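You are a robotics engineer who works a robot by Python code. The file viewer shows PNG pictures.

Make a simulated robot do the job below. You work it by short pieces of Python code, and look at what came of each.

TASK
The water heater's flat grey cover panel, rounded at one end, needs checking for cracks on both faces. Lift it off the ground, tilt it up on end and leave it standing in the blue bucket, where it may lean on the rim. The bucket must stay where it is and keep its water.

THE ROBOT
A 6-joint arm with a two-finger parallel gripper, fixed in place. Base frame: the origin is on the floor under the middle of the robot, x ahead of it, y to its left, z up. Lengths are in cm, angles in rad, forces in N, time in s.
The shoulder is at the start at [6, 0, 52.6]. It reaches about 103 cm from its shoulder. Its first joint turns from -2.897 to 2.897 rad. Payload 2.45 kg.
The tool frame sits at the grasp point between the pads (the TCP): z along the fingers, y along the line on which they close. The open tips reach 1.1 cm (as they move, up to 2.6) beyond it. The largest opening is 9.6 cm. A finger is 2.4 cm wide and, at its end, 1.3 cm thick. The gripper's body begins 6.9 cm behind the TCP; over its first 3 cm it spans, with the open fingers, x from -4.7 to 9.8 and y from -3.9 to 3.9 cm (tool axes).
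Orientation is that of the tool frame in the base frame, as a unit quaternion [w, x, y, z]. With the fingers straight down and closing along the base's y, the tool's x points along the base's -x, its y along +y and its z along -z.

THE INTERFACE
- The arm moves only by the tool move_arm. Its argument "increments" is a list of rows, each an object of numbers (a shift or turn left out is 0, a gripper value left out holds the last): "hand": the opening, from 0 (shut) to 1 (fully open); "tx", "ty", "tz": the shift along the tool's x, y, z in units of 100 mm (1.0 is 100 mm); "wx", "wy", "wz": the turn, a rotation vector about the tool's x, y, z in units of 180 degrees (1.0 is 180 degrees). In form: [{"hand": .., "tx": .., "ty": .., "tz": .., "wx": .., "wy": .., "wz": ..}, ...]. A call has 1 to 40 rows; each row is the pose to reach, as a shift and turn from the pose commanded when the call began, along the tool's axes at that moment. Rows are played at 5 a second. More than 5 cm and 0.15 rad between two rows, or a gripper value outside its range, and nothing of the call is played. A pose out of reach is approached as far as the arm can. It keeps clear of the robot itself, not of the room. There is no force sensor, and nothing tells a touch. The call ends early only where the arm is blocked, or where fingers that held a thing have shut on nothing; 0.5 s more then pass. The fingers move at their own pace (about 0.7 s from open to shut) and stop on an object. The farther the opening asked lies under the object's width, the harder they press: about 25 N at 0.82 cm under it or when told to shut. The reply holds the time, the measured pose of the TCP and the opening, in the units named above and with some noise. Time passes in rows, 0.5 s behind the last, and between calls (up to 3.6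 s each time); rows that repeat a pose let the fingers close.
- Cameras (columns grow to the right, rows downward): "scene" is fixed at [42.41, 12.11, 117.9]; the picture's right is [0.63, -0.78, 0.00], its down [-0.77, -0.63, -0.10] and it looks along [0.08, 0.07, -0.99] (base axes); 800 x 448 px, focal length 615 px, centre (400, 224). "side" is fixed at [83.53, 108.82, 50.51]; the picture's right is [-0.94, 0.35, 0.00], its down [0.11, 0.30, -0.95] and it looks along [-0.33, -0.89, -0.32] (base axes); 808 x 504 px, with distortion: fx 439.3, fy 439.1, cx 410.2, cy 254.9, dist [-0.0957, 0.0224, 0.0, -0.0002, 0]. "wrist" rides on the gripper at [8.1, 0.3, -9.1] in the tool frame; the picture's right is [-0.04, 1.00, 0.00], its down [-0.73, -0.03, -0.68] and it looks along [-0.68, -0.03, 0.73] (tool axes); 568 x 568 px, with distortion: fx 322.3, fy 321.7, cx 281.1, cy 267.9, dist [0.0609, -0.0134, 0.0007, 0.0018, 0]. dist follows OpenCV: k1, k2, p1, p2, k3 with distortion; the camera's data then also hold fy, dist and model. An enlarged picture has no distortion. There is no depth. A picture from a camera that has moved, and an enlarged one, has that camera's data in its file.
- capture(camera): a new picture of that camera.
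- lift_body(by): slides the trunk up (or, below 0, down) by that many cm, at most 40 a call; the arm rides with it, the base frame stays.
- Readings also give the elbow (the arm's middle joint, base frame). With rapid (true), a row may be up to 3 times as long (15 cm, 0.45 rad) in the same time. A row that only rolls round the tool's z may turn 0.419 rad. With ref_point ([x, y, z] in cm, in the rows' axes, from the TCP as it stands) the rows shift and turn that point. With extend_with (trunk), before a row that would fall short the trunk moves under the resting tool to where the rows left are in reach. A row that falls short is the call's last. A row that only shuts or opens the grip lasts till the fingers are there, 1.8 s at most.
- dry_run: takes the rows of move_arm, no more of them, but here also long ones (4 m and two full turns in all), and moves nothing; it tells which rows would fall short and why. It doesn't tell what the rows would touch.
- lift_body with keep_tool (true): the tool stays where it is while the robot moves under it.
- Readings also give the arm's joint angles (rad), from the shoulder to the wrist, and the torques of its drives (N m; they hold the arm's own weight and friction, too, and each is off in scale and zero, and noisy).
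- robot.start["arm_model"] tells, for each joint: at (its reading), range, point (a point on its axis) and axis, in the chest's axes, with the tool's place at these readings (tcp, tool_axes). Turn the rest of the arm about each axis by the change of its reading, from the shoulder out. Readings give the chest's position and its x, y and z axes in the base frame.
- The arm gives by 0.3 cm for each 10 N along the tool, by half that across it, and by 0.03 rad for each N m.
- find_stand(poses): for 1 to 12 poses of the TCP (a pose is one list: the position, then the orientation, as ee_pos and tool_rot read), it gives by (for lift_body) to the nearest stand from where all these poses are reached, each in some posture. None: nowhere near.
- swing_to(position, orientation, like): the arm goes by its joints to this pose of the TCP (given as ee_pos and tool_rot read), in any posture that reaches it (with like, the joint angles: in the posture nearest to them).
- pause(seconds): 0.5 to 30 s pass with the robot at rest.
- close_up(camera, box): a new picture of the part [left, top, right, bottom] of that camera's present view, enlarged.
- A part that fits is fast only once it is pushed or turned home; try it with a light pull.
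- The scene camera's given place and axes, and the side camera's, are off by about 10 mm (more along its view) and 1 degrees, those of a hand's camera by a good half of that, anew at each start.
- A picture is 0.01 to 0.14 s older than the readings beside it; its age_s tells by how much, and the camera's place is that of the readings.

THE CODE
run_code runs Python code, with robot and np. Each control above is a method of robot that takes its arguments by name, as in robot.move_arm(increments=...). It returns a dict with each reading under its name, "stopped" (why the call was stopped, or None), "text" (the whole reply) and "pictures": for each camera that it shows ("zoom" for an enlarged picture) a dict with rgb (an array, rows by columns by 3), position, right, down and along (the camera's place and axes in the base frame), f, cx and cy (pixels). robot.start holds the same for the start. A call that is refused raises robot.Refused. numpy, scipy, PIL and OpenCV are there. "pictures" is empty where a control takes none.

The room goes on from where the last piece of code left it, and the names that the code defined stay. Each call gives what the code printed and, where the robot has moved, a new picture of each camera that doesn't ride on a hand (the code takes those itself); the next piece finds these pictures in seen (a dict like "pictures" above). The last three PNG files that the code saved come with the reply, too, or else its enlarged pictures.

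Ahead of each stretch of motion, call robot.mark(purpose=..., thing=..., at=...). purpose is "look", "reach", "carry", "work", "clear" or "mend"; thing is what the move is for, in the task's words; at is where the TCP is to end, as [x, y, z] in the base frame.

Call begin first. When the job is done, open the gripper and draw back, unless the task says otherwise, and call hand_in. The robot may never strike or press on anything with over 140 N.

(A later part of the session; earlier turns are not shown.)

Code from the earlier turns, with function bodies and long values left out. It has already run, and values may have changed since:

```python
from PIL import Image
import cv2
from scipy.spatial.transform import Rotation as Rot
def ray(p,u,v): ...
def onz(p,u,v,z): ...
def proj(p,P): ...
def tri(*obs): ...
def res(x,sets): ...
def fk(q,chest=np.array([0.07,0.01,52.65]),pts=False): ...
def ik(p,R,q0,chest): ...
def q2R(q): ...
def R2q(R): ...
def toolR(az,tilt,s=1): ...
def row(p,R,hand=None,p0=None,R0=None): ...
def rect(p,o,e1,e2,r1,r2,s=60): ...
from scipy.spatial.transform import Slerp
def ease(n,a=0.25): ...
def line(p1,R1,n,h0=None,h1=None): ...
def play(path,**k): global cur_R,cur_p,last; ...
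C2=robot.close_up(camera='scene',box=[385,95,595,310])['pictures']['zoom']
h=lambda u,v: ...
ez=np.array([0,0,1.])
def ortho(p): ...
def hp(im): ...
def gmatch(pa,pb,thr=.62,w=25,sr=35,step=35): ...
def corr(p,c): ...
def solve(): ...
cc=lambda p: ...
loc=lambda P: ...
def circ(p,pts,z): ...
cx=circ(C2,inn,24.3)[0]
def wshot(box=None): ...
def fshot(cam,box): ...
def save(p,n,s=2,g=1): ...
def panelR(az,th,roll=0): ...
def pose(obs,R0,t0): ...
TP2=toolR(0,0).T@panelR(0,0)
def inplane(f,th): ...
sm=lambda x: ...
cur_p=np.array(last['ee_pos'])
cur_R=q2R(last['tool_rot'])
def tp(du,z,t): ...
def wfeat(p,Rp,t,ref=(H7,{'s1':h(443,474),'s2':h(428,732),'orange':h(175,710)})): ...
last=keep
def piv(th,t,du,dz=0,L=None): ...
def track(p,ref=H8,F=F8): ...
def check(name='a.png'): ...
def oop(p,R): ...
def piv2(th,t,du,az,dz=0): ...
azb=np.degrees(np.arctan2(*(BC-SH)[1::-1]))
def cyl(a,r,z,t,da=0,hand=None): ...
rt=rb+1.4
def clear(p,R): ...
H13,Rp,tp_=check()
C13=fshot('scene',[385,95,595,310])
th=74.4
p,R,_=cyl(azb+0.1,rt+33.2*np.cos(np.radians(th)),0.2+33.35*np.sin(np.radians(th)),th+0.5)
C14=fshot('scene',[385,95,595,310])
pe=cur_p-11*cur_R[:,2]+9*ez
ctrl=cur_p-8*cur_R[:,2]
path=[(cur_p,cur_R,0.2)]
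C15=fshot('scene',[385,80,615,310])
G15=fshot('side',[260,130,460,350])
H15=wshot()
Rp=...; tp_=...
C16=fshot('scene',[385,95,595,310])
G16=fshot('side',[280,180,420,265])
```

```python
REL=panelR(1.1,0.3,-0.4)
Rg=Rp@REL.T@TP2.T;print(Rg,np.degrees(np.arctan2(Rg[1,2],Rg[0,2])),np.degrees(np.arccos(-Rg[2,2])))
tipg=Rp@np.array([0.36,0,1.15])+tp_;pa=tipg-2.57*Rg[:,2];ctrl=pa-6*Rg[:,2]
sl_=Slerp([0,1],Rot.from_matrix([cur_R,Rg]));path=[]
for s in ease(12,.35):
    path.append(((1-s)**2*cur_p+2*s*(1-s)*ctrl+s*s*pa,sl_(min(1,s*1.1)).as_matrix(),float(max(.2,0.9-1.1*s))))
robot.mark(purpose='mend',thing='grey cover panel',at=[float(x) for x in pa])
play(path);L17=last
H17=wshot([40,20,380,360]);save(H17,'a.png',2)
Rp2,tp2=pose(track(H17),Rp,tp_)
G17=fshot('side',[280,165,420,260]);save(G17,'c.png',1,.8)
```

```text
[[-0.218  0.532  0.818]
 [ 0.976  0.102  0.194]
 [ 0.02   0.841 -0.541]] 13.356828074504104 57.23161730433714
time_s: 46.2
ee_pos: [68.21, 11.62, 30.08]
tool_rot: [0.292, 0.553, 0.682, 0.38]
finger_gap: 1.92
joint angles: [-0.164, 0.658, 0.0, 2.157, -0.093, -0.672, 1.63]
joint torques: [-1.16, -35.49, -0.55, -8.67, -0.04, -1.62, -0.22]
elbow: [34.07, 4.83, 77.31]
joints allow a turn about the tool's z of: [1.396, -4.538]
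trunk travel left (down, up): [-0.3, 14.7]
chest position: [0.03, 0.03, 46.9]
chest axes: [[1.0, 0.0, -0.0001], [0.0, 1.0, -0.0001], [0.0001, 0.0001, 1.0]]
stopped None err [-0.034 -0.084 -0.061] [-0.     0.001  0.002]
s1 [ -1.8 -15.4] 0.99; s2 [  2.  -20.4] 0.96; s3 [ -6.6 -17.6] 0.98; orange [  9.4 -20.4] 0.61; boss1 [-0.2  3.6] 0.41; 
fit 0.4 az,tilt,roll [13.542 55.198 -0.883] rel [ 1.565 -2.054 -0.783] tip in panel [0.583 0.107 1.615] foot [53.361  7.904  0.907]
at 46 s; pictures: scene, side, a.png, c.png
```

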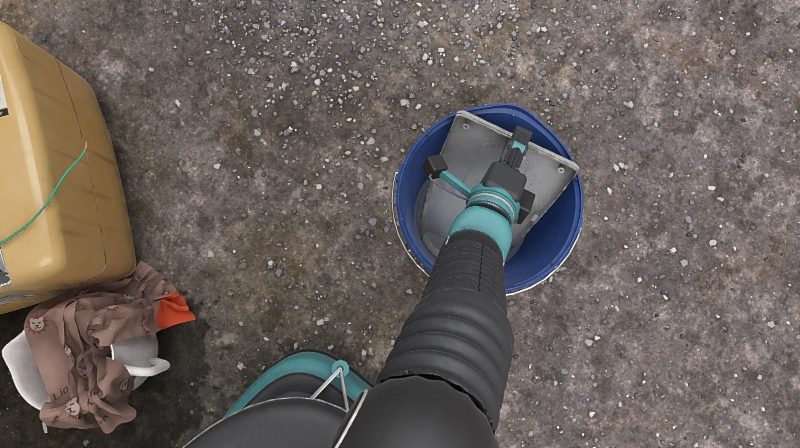

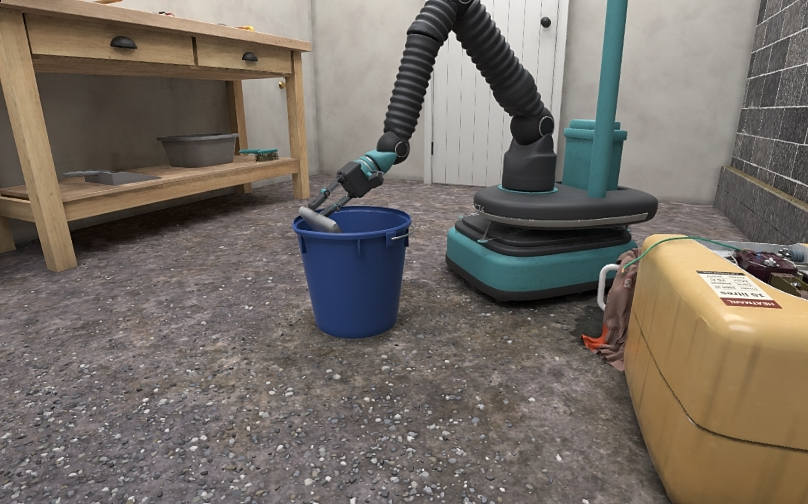

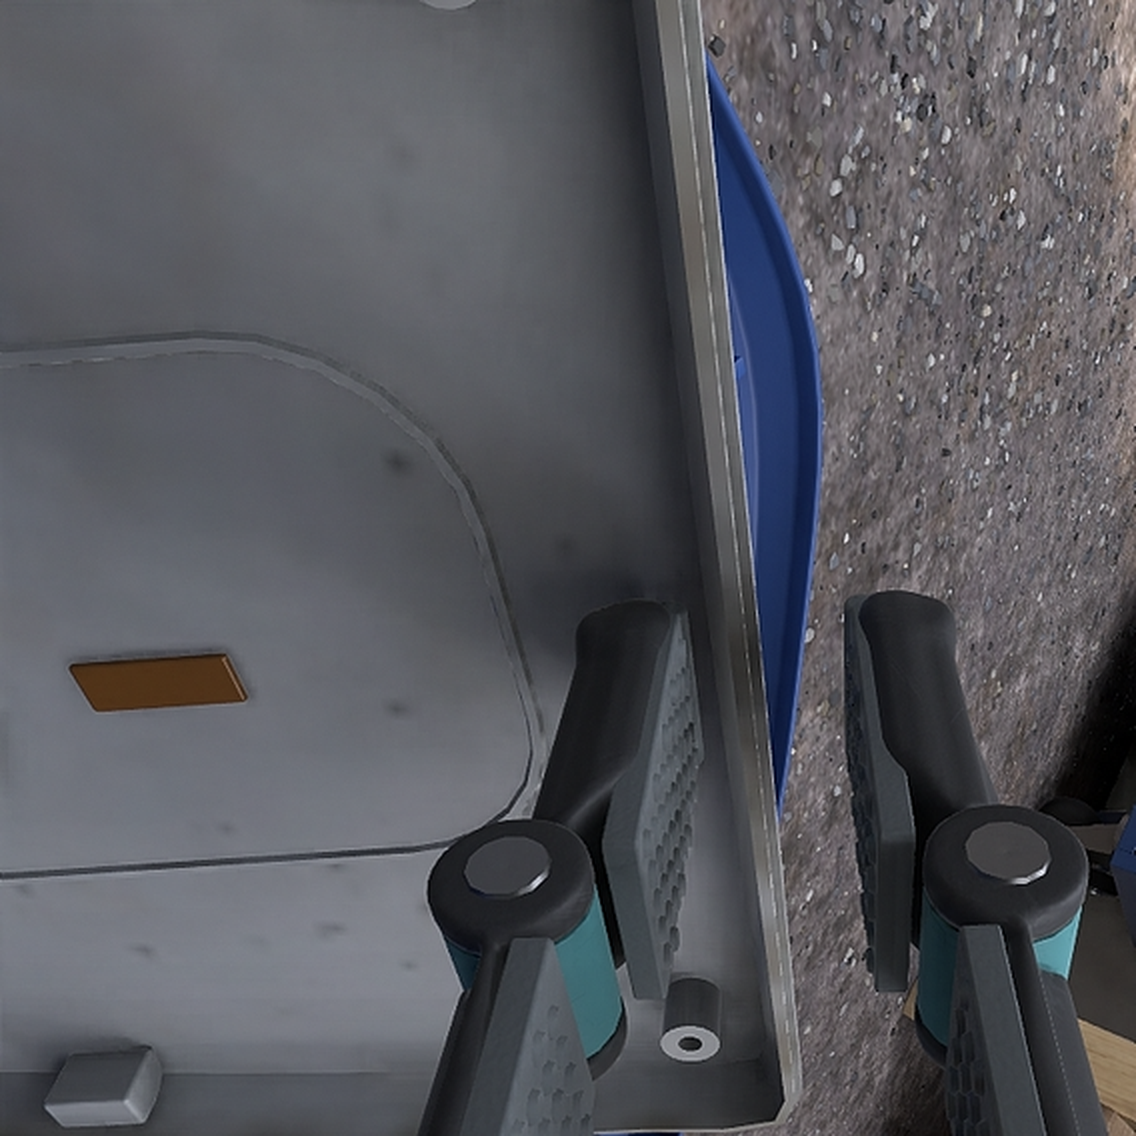

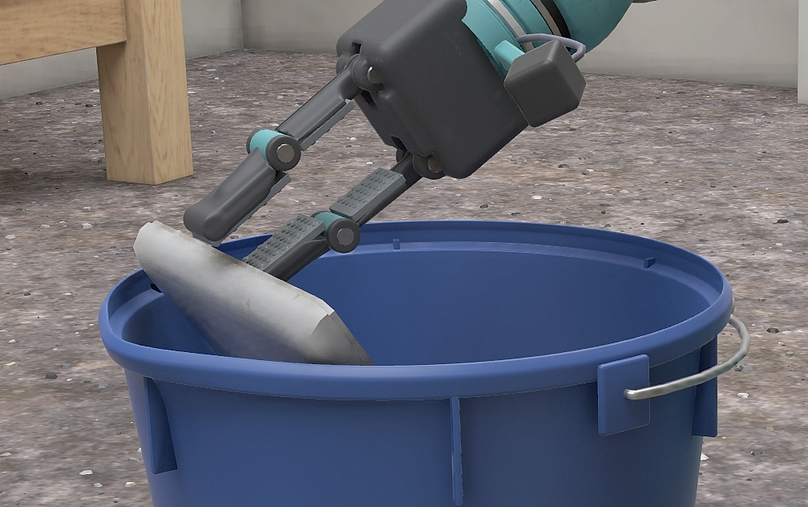

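```python
Rp,tp_=pose([('s1',H17,*h(398,462)),('s2',H17,*h(396,709)),('s3',H17,*h(565,546)),('orange',H17,*h(160,682)),('boss1',H17,*h(691,1044))],Rp,tp_)
tl=Rp.T@(np.array(last['ee_pos'])+2.57*q2R(last['tool_rot'])[:,2]-tp_)
d=Rp@(np.array([0.38,tl[1],0.72])-tl);print(cur_R.T@d)
pg=cur_p+d
robot.mark(purpose='mend',thing='grey cover panel',at=[float(x) for x in pg])
play([(cur_p+.55*d,cur_R,.15),(pg,cur_R,.15),(pg,cur_R,0.)]);L18=last
H18,Rp,tp_=check()
C18=fshot('scene',[385,95,595,310]);save(C18,'b.png',2,.8)
```

```text
fit 0.5 az,tilt,roll [14.698 57.131 -0.839] rel [ 2.189 -0.114  0.232] tip in panel [0.553 0.005 1.359] foot [54.147  7.857  0.497]
[-0.003 -0.174  0.639]
time_s: 47.4
ee_pos: [68.66, 11.7, 29.82]
tool_rot: [0.292, 0.552, 0.683, 0.378]
finger_gap: 0.48
joint angles: [-0.164, 0.674, 0.0, 2.143, -0.093, -0.672, 1.628]
joint torques: [-1.38, -37.28, -0.47, -9.36, -0.13, -1.71, -0.16]
elbow: [34.92, 4.74, 76.78]
joints allow a turn about the tool's z of: [1.396, -4.538]
trunk travel left (down, up): [-0.3, 14.7]
chest position: [0.03, 0.03, 46.9]
chest axes: [[1.0, -0.0001, -0.0001], [0.0001, 1.0, -0.0001], [0.0001, 0.0001, 1.0]]
stopped None err [-0.014 -0.107  0.171] [ 0.003  0.    -0.002]
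s1 [ 6.2 -8.4] 0.99; s2 [  6.6 -11.6] 1.0; s3 [ 3.2 -7.6] 0.98; orange [ 14.6 -14.8] 0.8; boss1 [ 2.2 -9.4] 0.73; 
fit 0.6 az,tilt,roll [13.748 57.653 -0.453] rel [ 1.462  0.569 -0.135] tip in panel [0.497 0.036 1.008] foot [54.521  8.182  0.314]
at 47 s; pictures: scene, side, a.png, b.png
```

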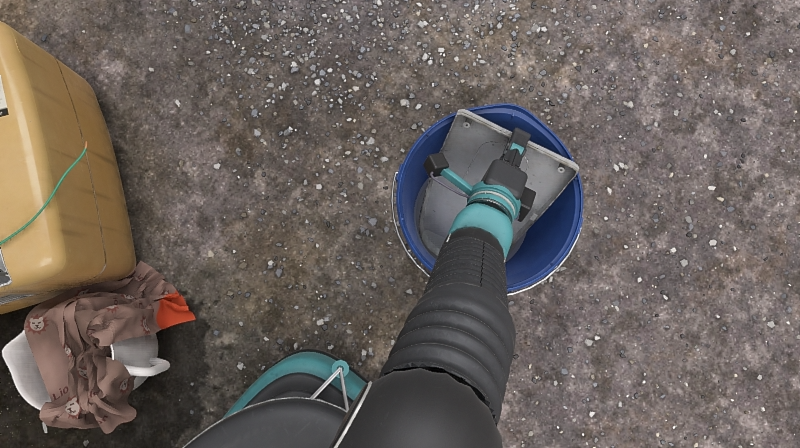

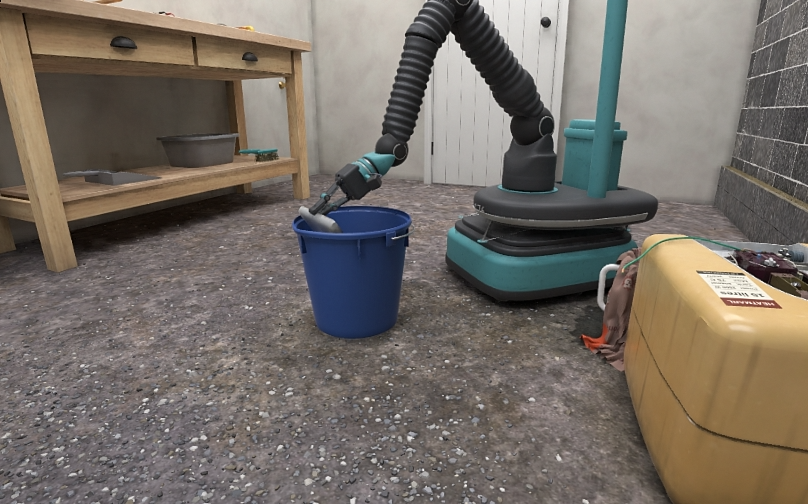

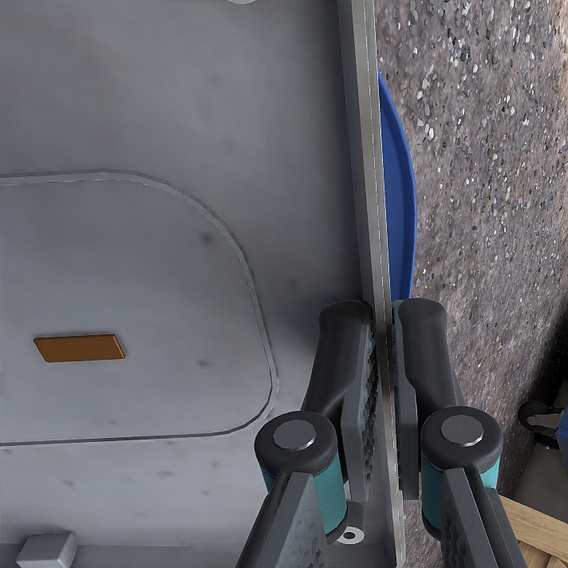

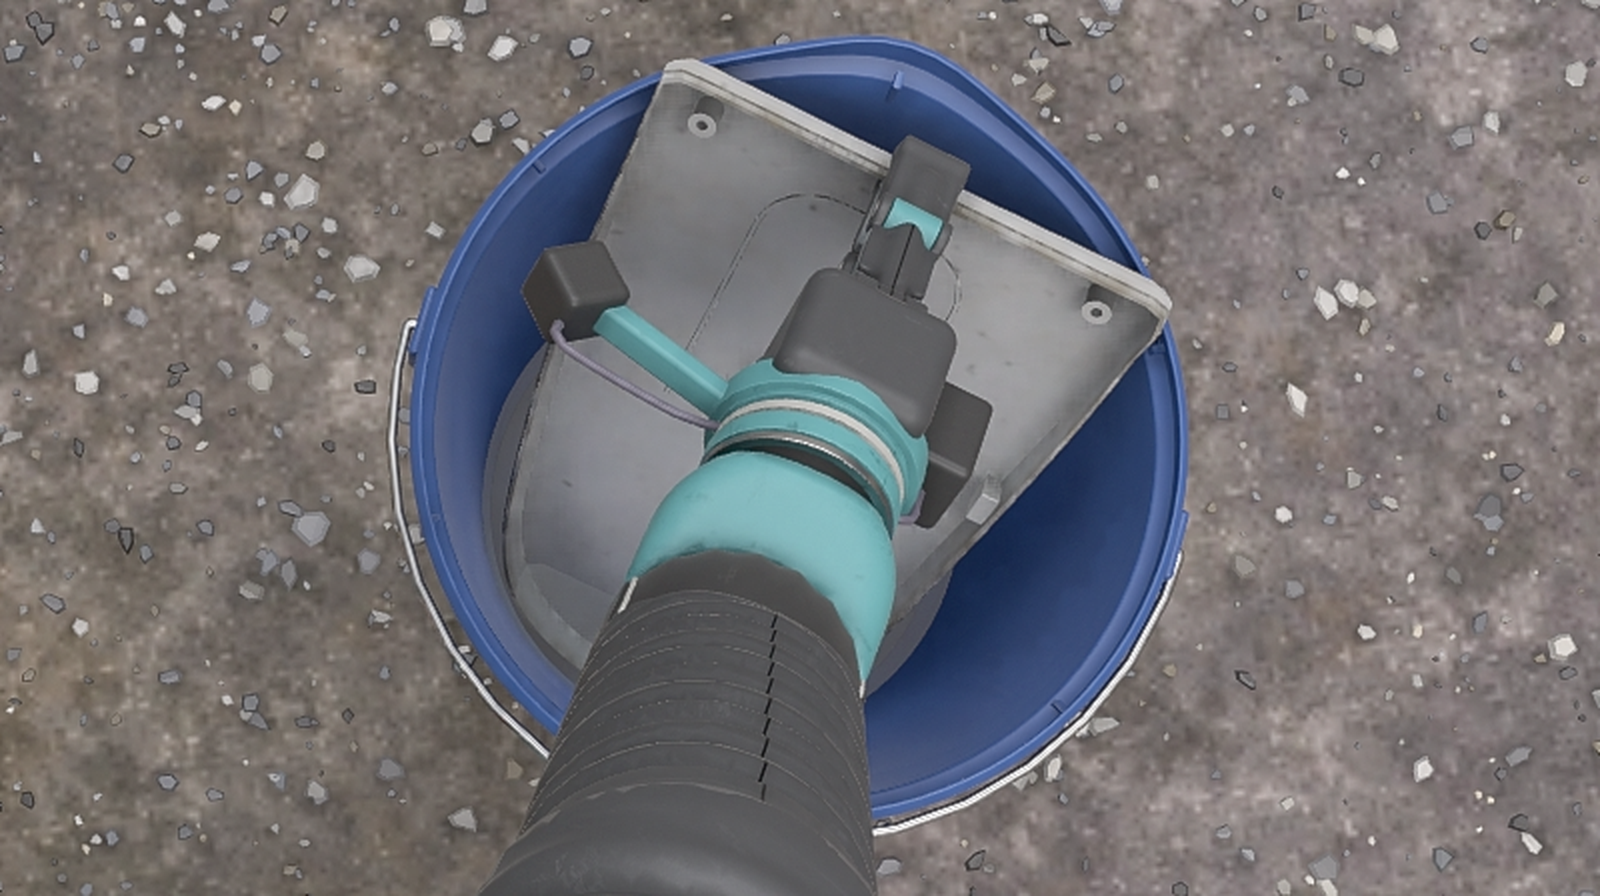

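```python
ub=panelR(12.8,0)[:,0];vb=panelR(12.8,0)[:,1];tipA=cur_p+2.57*cur_R[:,2];RA=cur_R.copy()
hz=lambda th:33.4*np.sin(np.radians(th))+0.4*np.cos(np.radians(th))
path=[]
for s in ease(15,.3):
    th=56.6+25.4*s;lead=1.3*np.sin(np.pi*s)
    R=Rot.from_rotvec(-vb*np.radians(th-56.6+lead-0.3*s)).as_matrix()@RA
    tip=tipA+ez*(hz(th)-hz(56.6)+0.17*s)+ub*(-0.75*s-0.7*np.sin(np.pi*s))
    path.append((tip-2.57*R[:,2],R,None))
print(tip)
robot.mark(purpose='mend',thing='grey cover panel',at=[float(x) for x in path[-1][0]])
play(path);L19=last
H19,Rp,tp_=check()
C19=fshot('scene',[385,95,595,310]);save(C19,'b.png',2,.8)
G19=fshot('side',[280,165,420,260]);save(G19,'c.png',1,.8)
```

```text
[70.046 12.141 33.455]
time_s: 50.7
ee_pos: [67.62, 11.39, 33.81]
tool_rot: [0.402, 0.473, 0.588, 0.519]
finger_gap: 0.48
joint angles: [-0.157, 0.754, 0.0, 2.246, -0.079, -1.292, 1.599]
joint torques: [-1.8, -37.69, -0.52, -8.02, -0.1, -2.2, -0.07]
elbow: [37.23, 5.17, 74.13]
joints allow a turn about the tool's z of: [1.396, -4.538]
trunk travel left (down, up): [-0.3, 14.7]
chest position: [0.04, 0.03, 46.91]
chest axes: [[1.0, -0.0001, -0.0001], [0.0001, 1.0, -0.0001], [0.0001, 0.0001, 1.0]]
stopped None err [ 0.053 -0.166  0.012] [ 0.005  0.003 -0.002]
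s1 [ 6.4 -9. ] 0.99; s2 [  6.6 -12.4] 0.99; s3 [ 3.6 -7.8] 0.98; orange [ 15.4 -16.4] 0.79; boss1 [ 1.6 -9.6] 0.75; 
fit 0.8 az,tilt,roll [17.974 82.913 -4.583] rel [ 1.614  0.893 -0.079] tip in panel [ 0.301 -0.126  0.816] foot [66.944 11.03   1.113]
at 51 s; pictures: scene, side, a.png, b.png, c.png
```

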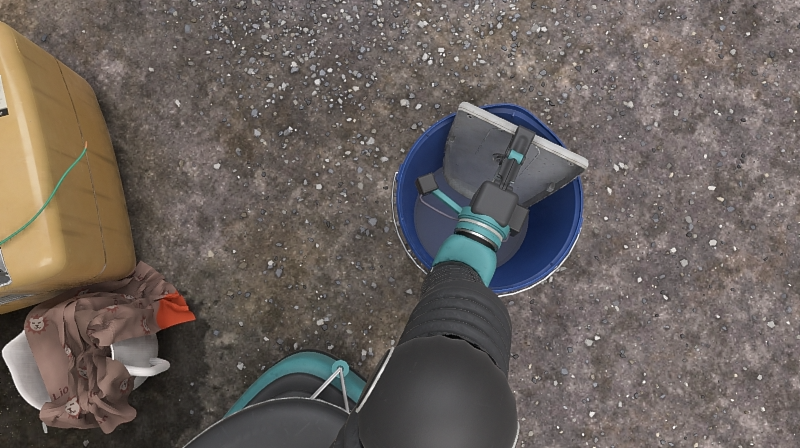

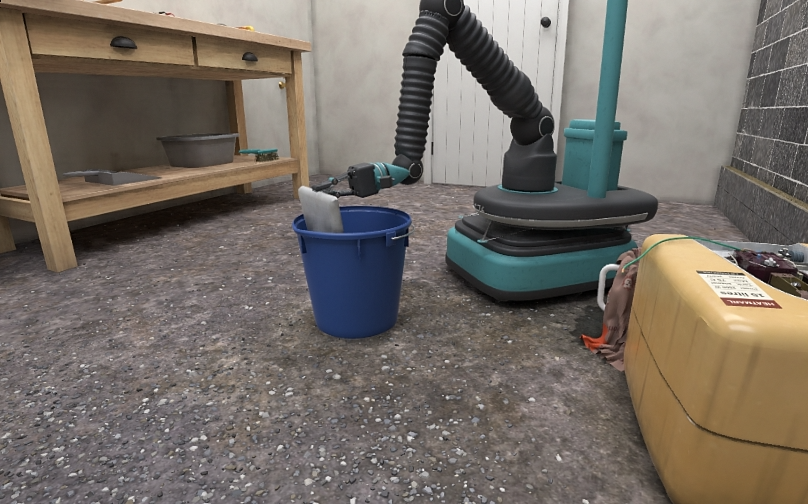

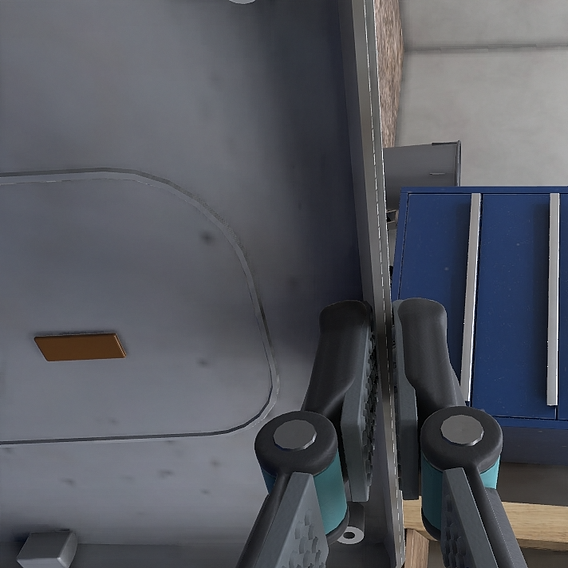

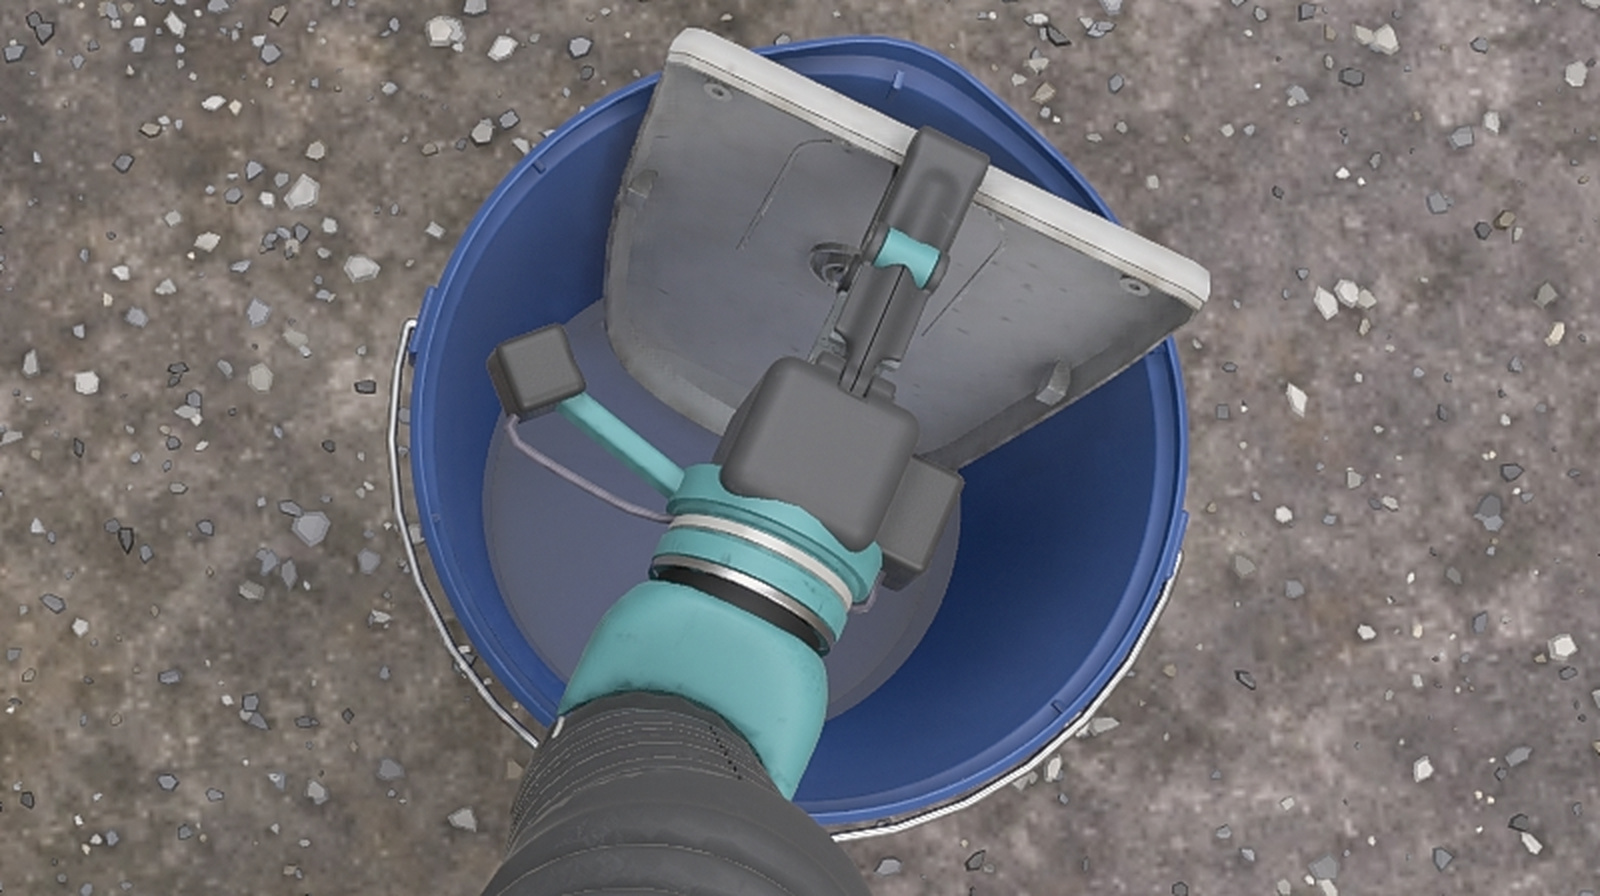

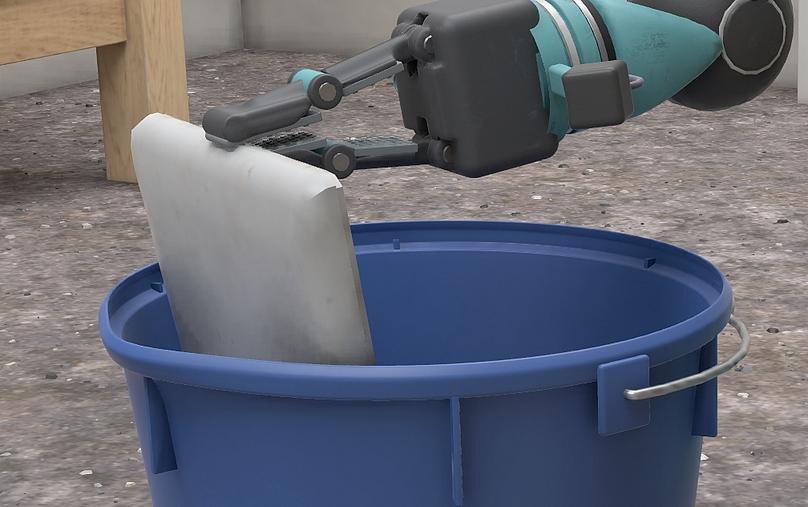

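```python
p=cur_p-0.3*ez-0.08*ub
robot.mark(purpose='mend',thing='grey cover panel',at=[float(x) for x in p])
play(line(p,cur_R,2));L20=last
H20,Rp,tp_=check()
```

```text
time_s: 51.6
ee_pos: [67.59, 11.54, 33.69]
tool_rot: [0.404, 0.472, 0.587, 0.519]
finger_gap: 0.48
joint angles: [-0.159, 0.761, 0.0, 2.246, -0.077, -1.302, 1.599]
joint torques: [-1.1, -33.67, -0.63, -6.41, -0.34, -1.01, -0.04]
elbow: [37.04, 4.94, 74.28]
joints allow a turn about the tool's z of: [1.396, -4.538]
trunk travel left (down, up): [-0.3, 14.7]
chest position: [0.03, 0.03, 46.91]
chest axes: [[1.0, -0.0002, 0.0001], [0.0002, 1.0, -0.0001], [-0.0001, 0.0001, 1.0]]
stopped None err [0.101 0.002 0.192] [ 0.001  0.    -0.004]
s1 [ 6.2 -8.4] 0.99; s2 [  6.6 -11.8] 0.99; s3 [ 3.6 -7.6] 0.97; orange [ 14.8 -15.4] 0.8; boss1 [ 2.2 -9.6] 0.77; 
fit 0.8 az,tilt,roll [17.511 82.994 -3.997] rel [1.418 0.759 0.177] tip in panel [0.389 0.09  0.724] foot [66.901 10.986  0.923]
at 52 s; pictures: scene, side, a.png
```

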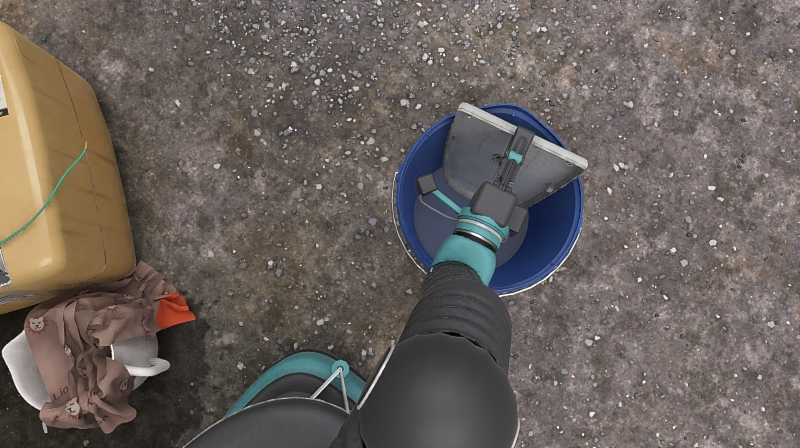

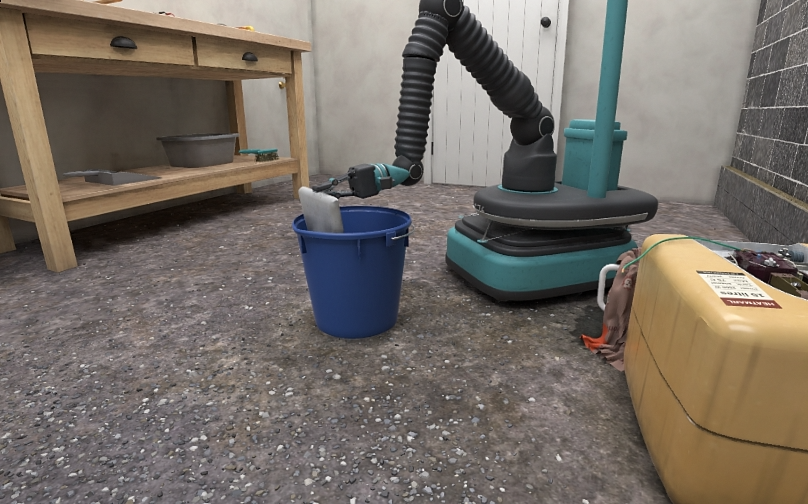

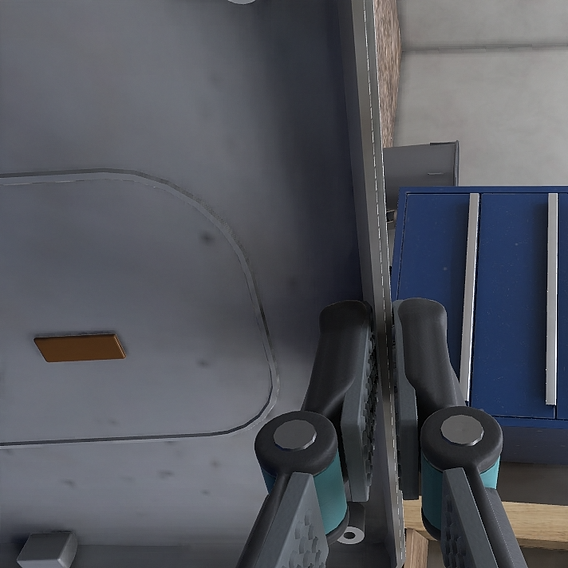

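```python
robot.mark(purpose='clear',thing='grey cover panel',at=[float(x) for x in cur_p])
play([(cur_p,cur_R,0.15)]);L21=last
H21,Rp,tp_=check()
C21=fshot('scene',[385,95,595,310]);save(C21,'b.png',2,.8)
G21=fshot('side',[280,165,420,260]);save(G21,'c.png',1,.8)
```

```text
time_s: 52.4
ee_pos: [67.54, 11.48, 33.56]
tool_rot: [0.404, 0.472, 0.588, 0.519]
finger_gap: 1.41
joint angles: [-0.157, 0.764, 0.0, 2.244, -0.079, -1.304, 1.599]
joint torques: [-1.3, -35.33, -0.44, -6.64, -0.02, -1.88, -0.16]
elbow: [37.43, 4.97, 73.82]
joints allow a turn about the tool's z of: [1.396, -4.538]
trunk travel left (down, up): [-0.3, 14.7]
chest position: [0.04, 0.03, 46.9]
chest axes: [[1.0, 0.0002, -0.0001], [-0.0002, 1.0, -0.0001], [0.0001, 0.0001, 1.0]]
stopped None err [ 0.051 -0.058  0.062] [ 0.002  0.001 -0.005]
s1 [13.4 -9.6] 0.98; s2 [ 13.2 -15.2] 0.98; s3 [ 9.8 -9.8] 0.9; orange [ 20.4 -17.8] 0.76; boss1 [  5.2 -17.6] 0.94; 
fit 0.5 az,tilt,roll [14.53  82.063  0.362] rel [ 1.02  -0.131  1.534] tip in panel [ 0.196 -0.031  1.072] foot [66.609 11.222  0.992]
at 52 s; pictures: scene, side, a.png, b.png, c.png
```

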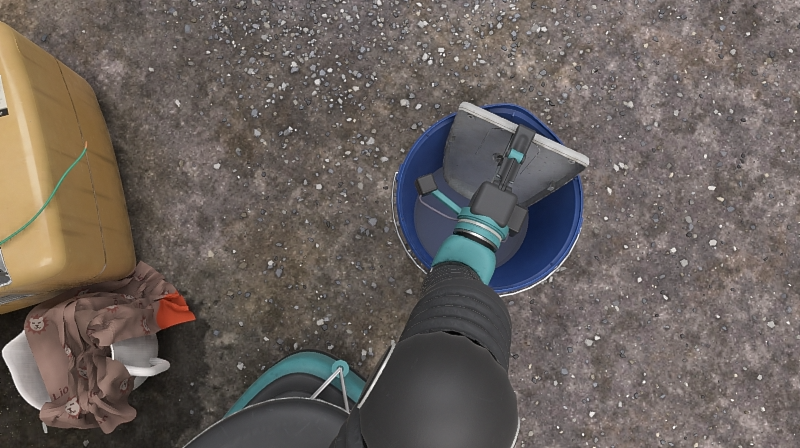

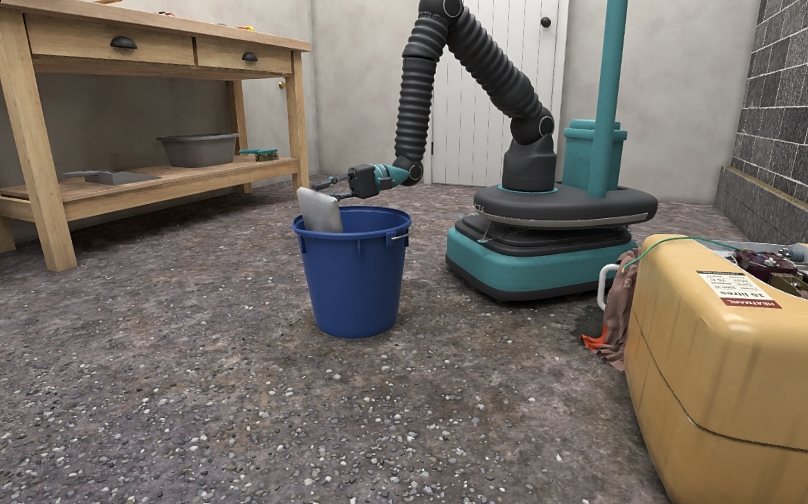

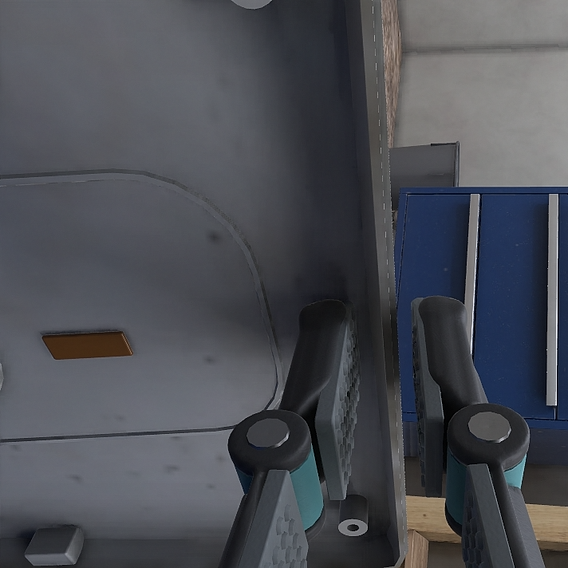

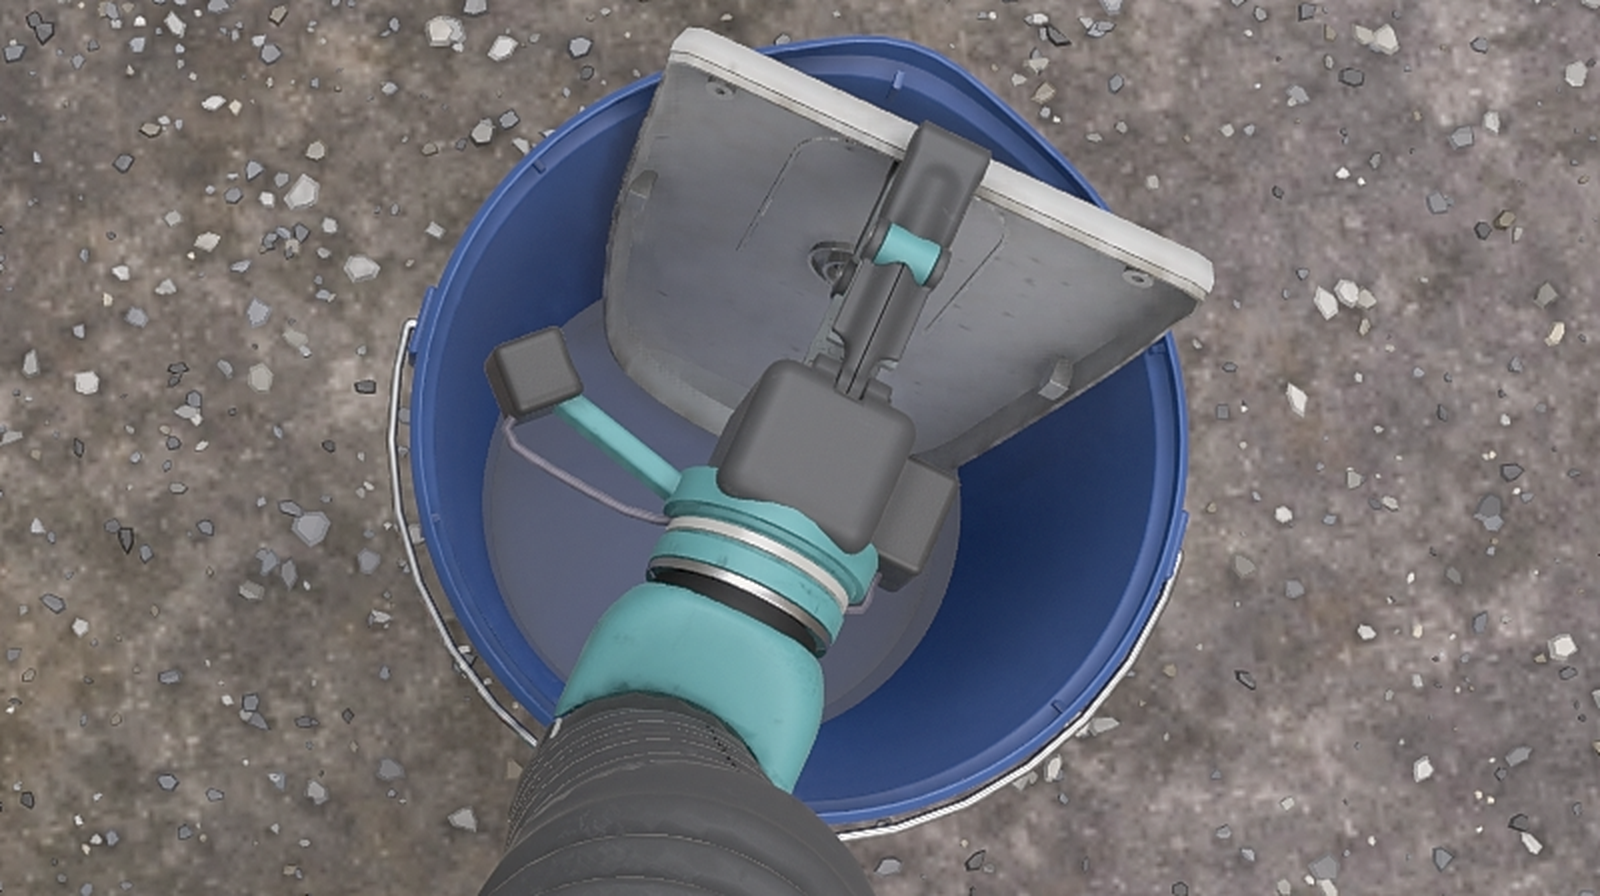

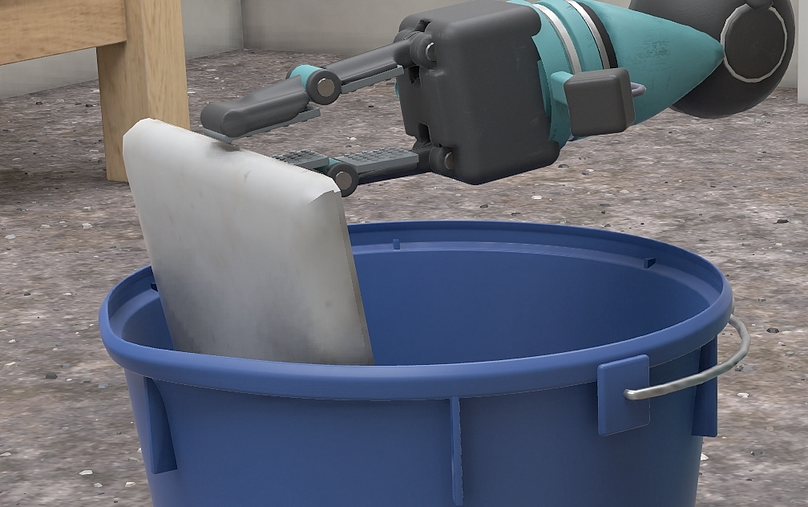

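```python
Re=toolR(11,70);pe=cur_p-8.5*ub+11*ez;ctrl=cur_p-7*cur_R[:,2]
sl_=Slerp([0,1],Rot.from_matrix([cur_R,Re]));path=[]
for s in ease(11,.35):
    path.append(((1-s)**2*cur_p+2*s*(1-s)*ctrl+s*s*pe,sl_(float(sm((s-.1)/.9))).as_matrix(),float(np.clip(0.15+1.4*(s-.2),.15,1))))
robot.mark(purpose='clear',thing='grey cover panel',at=[float(x) for x in pe])
play(path)
Ca=fshot('scene',[385,95,595,310]);Ga=fshot('side',[280,165,420,260])
robot.pause(seconds=2)
Cb=fshot('scene',[385,95,595,310]);Gb=fshot('side',[280,165,420,260]);save(Cb,'b.png',2,.8);save(Gb,'c.png',1,.8)
gr=lambda p:cv2.cvtColor(p['rgb'][100:300,100:195],cv2.COLOR_RGB2GRAY).astype(np.float32)
for p in (G21,Ga,Gb):
    g=cv2.GaussianBlur(gr(p),(0,0),1);print([int(np.argmax(np.diff(g[y]))) for y in (120,140,170,190)])
```

```text
time_s: 54.9
ee_pos: [59.24, 9.68, 44.52]
tool_rot: [0.367, 0.518, 0.632, 0.445]
finger_gap: 9.53
joint angles: [-0.168, 0.265, 0.0, 2.48, -0.037, -0.831, 1.583]
joint torques: [-0.95, -22.93, -0.79, -9.71, -0.21, -1.62, -0.14]
elbow: [20.48, 2.44, 85.82]
joints allow a turn about the tool's z of: [1.396, -4.538]
trunk travel left (down, up): [-0.3, 14.7]
chest position: [0.03, 0.03, 46.91]
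chest axes: [[1.0, 0.0, 0.0], [0.0, 1.0, -0.0001], [0.0, 0.0001, 1.0]]
stopped None err [0.04  0.025 0.022] [-0.008  0.002 -0.004]
[38, 43, 51, 57]
[38, 43, 51, 57]
[38, 43, 51, 57]
at 57 s; pictures: scene, side, b.png, c.png
```

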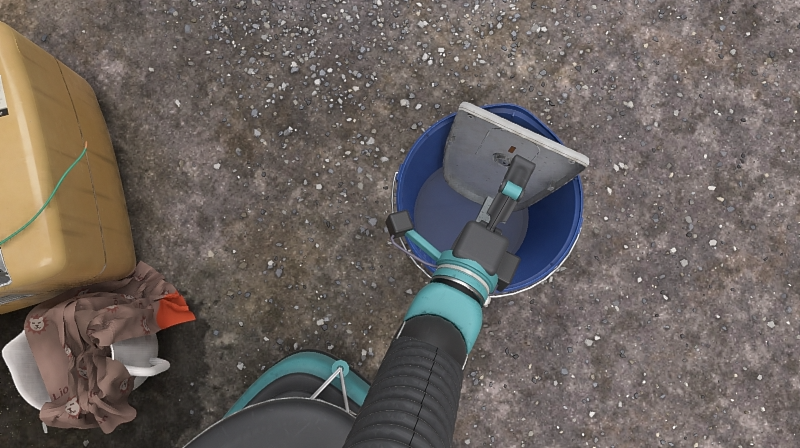

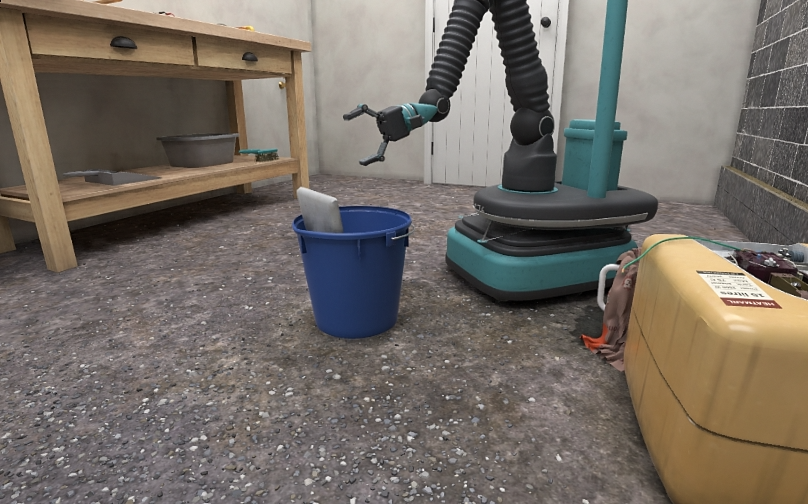

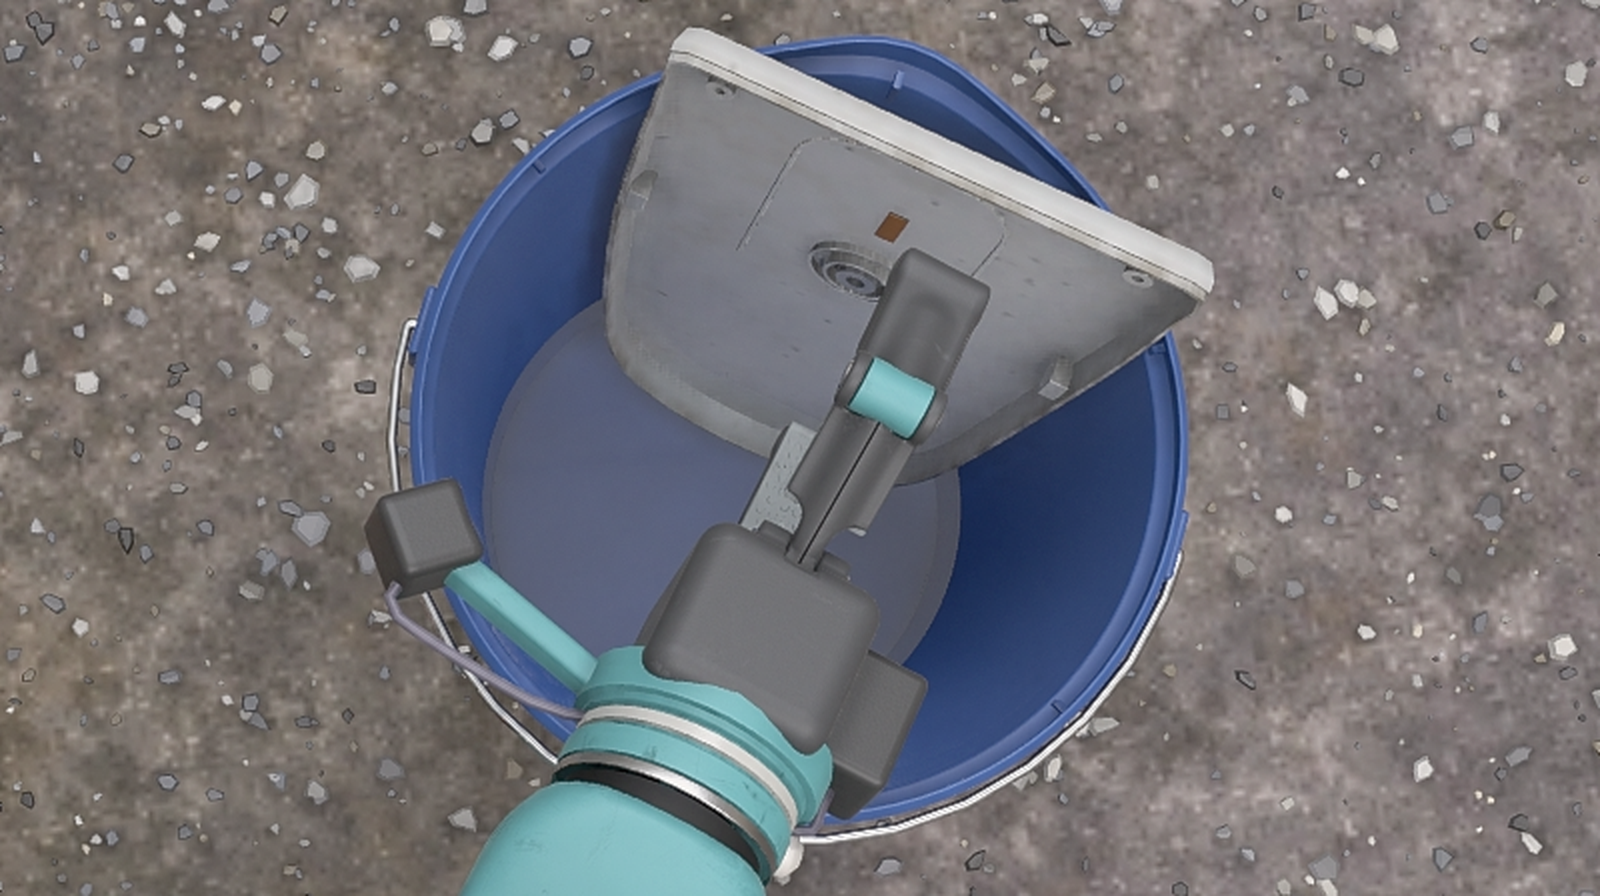

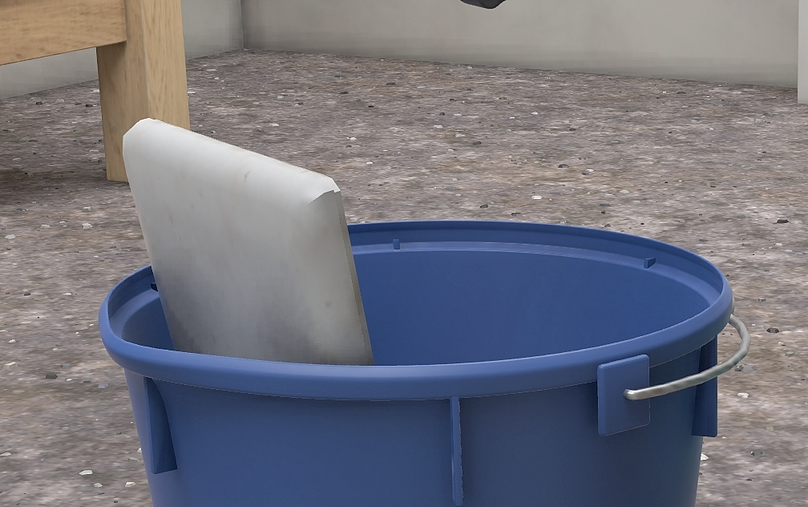

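Request:
hand_in()

```text
Handed in.
```

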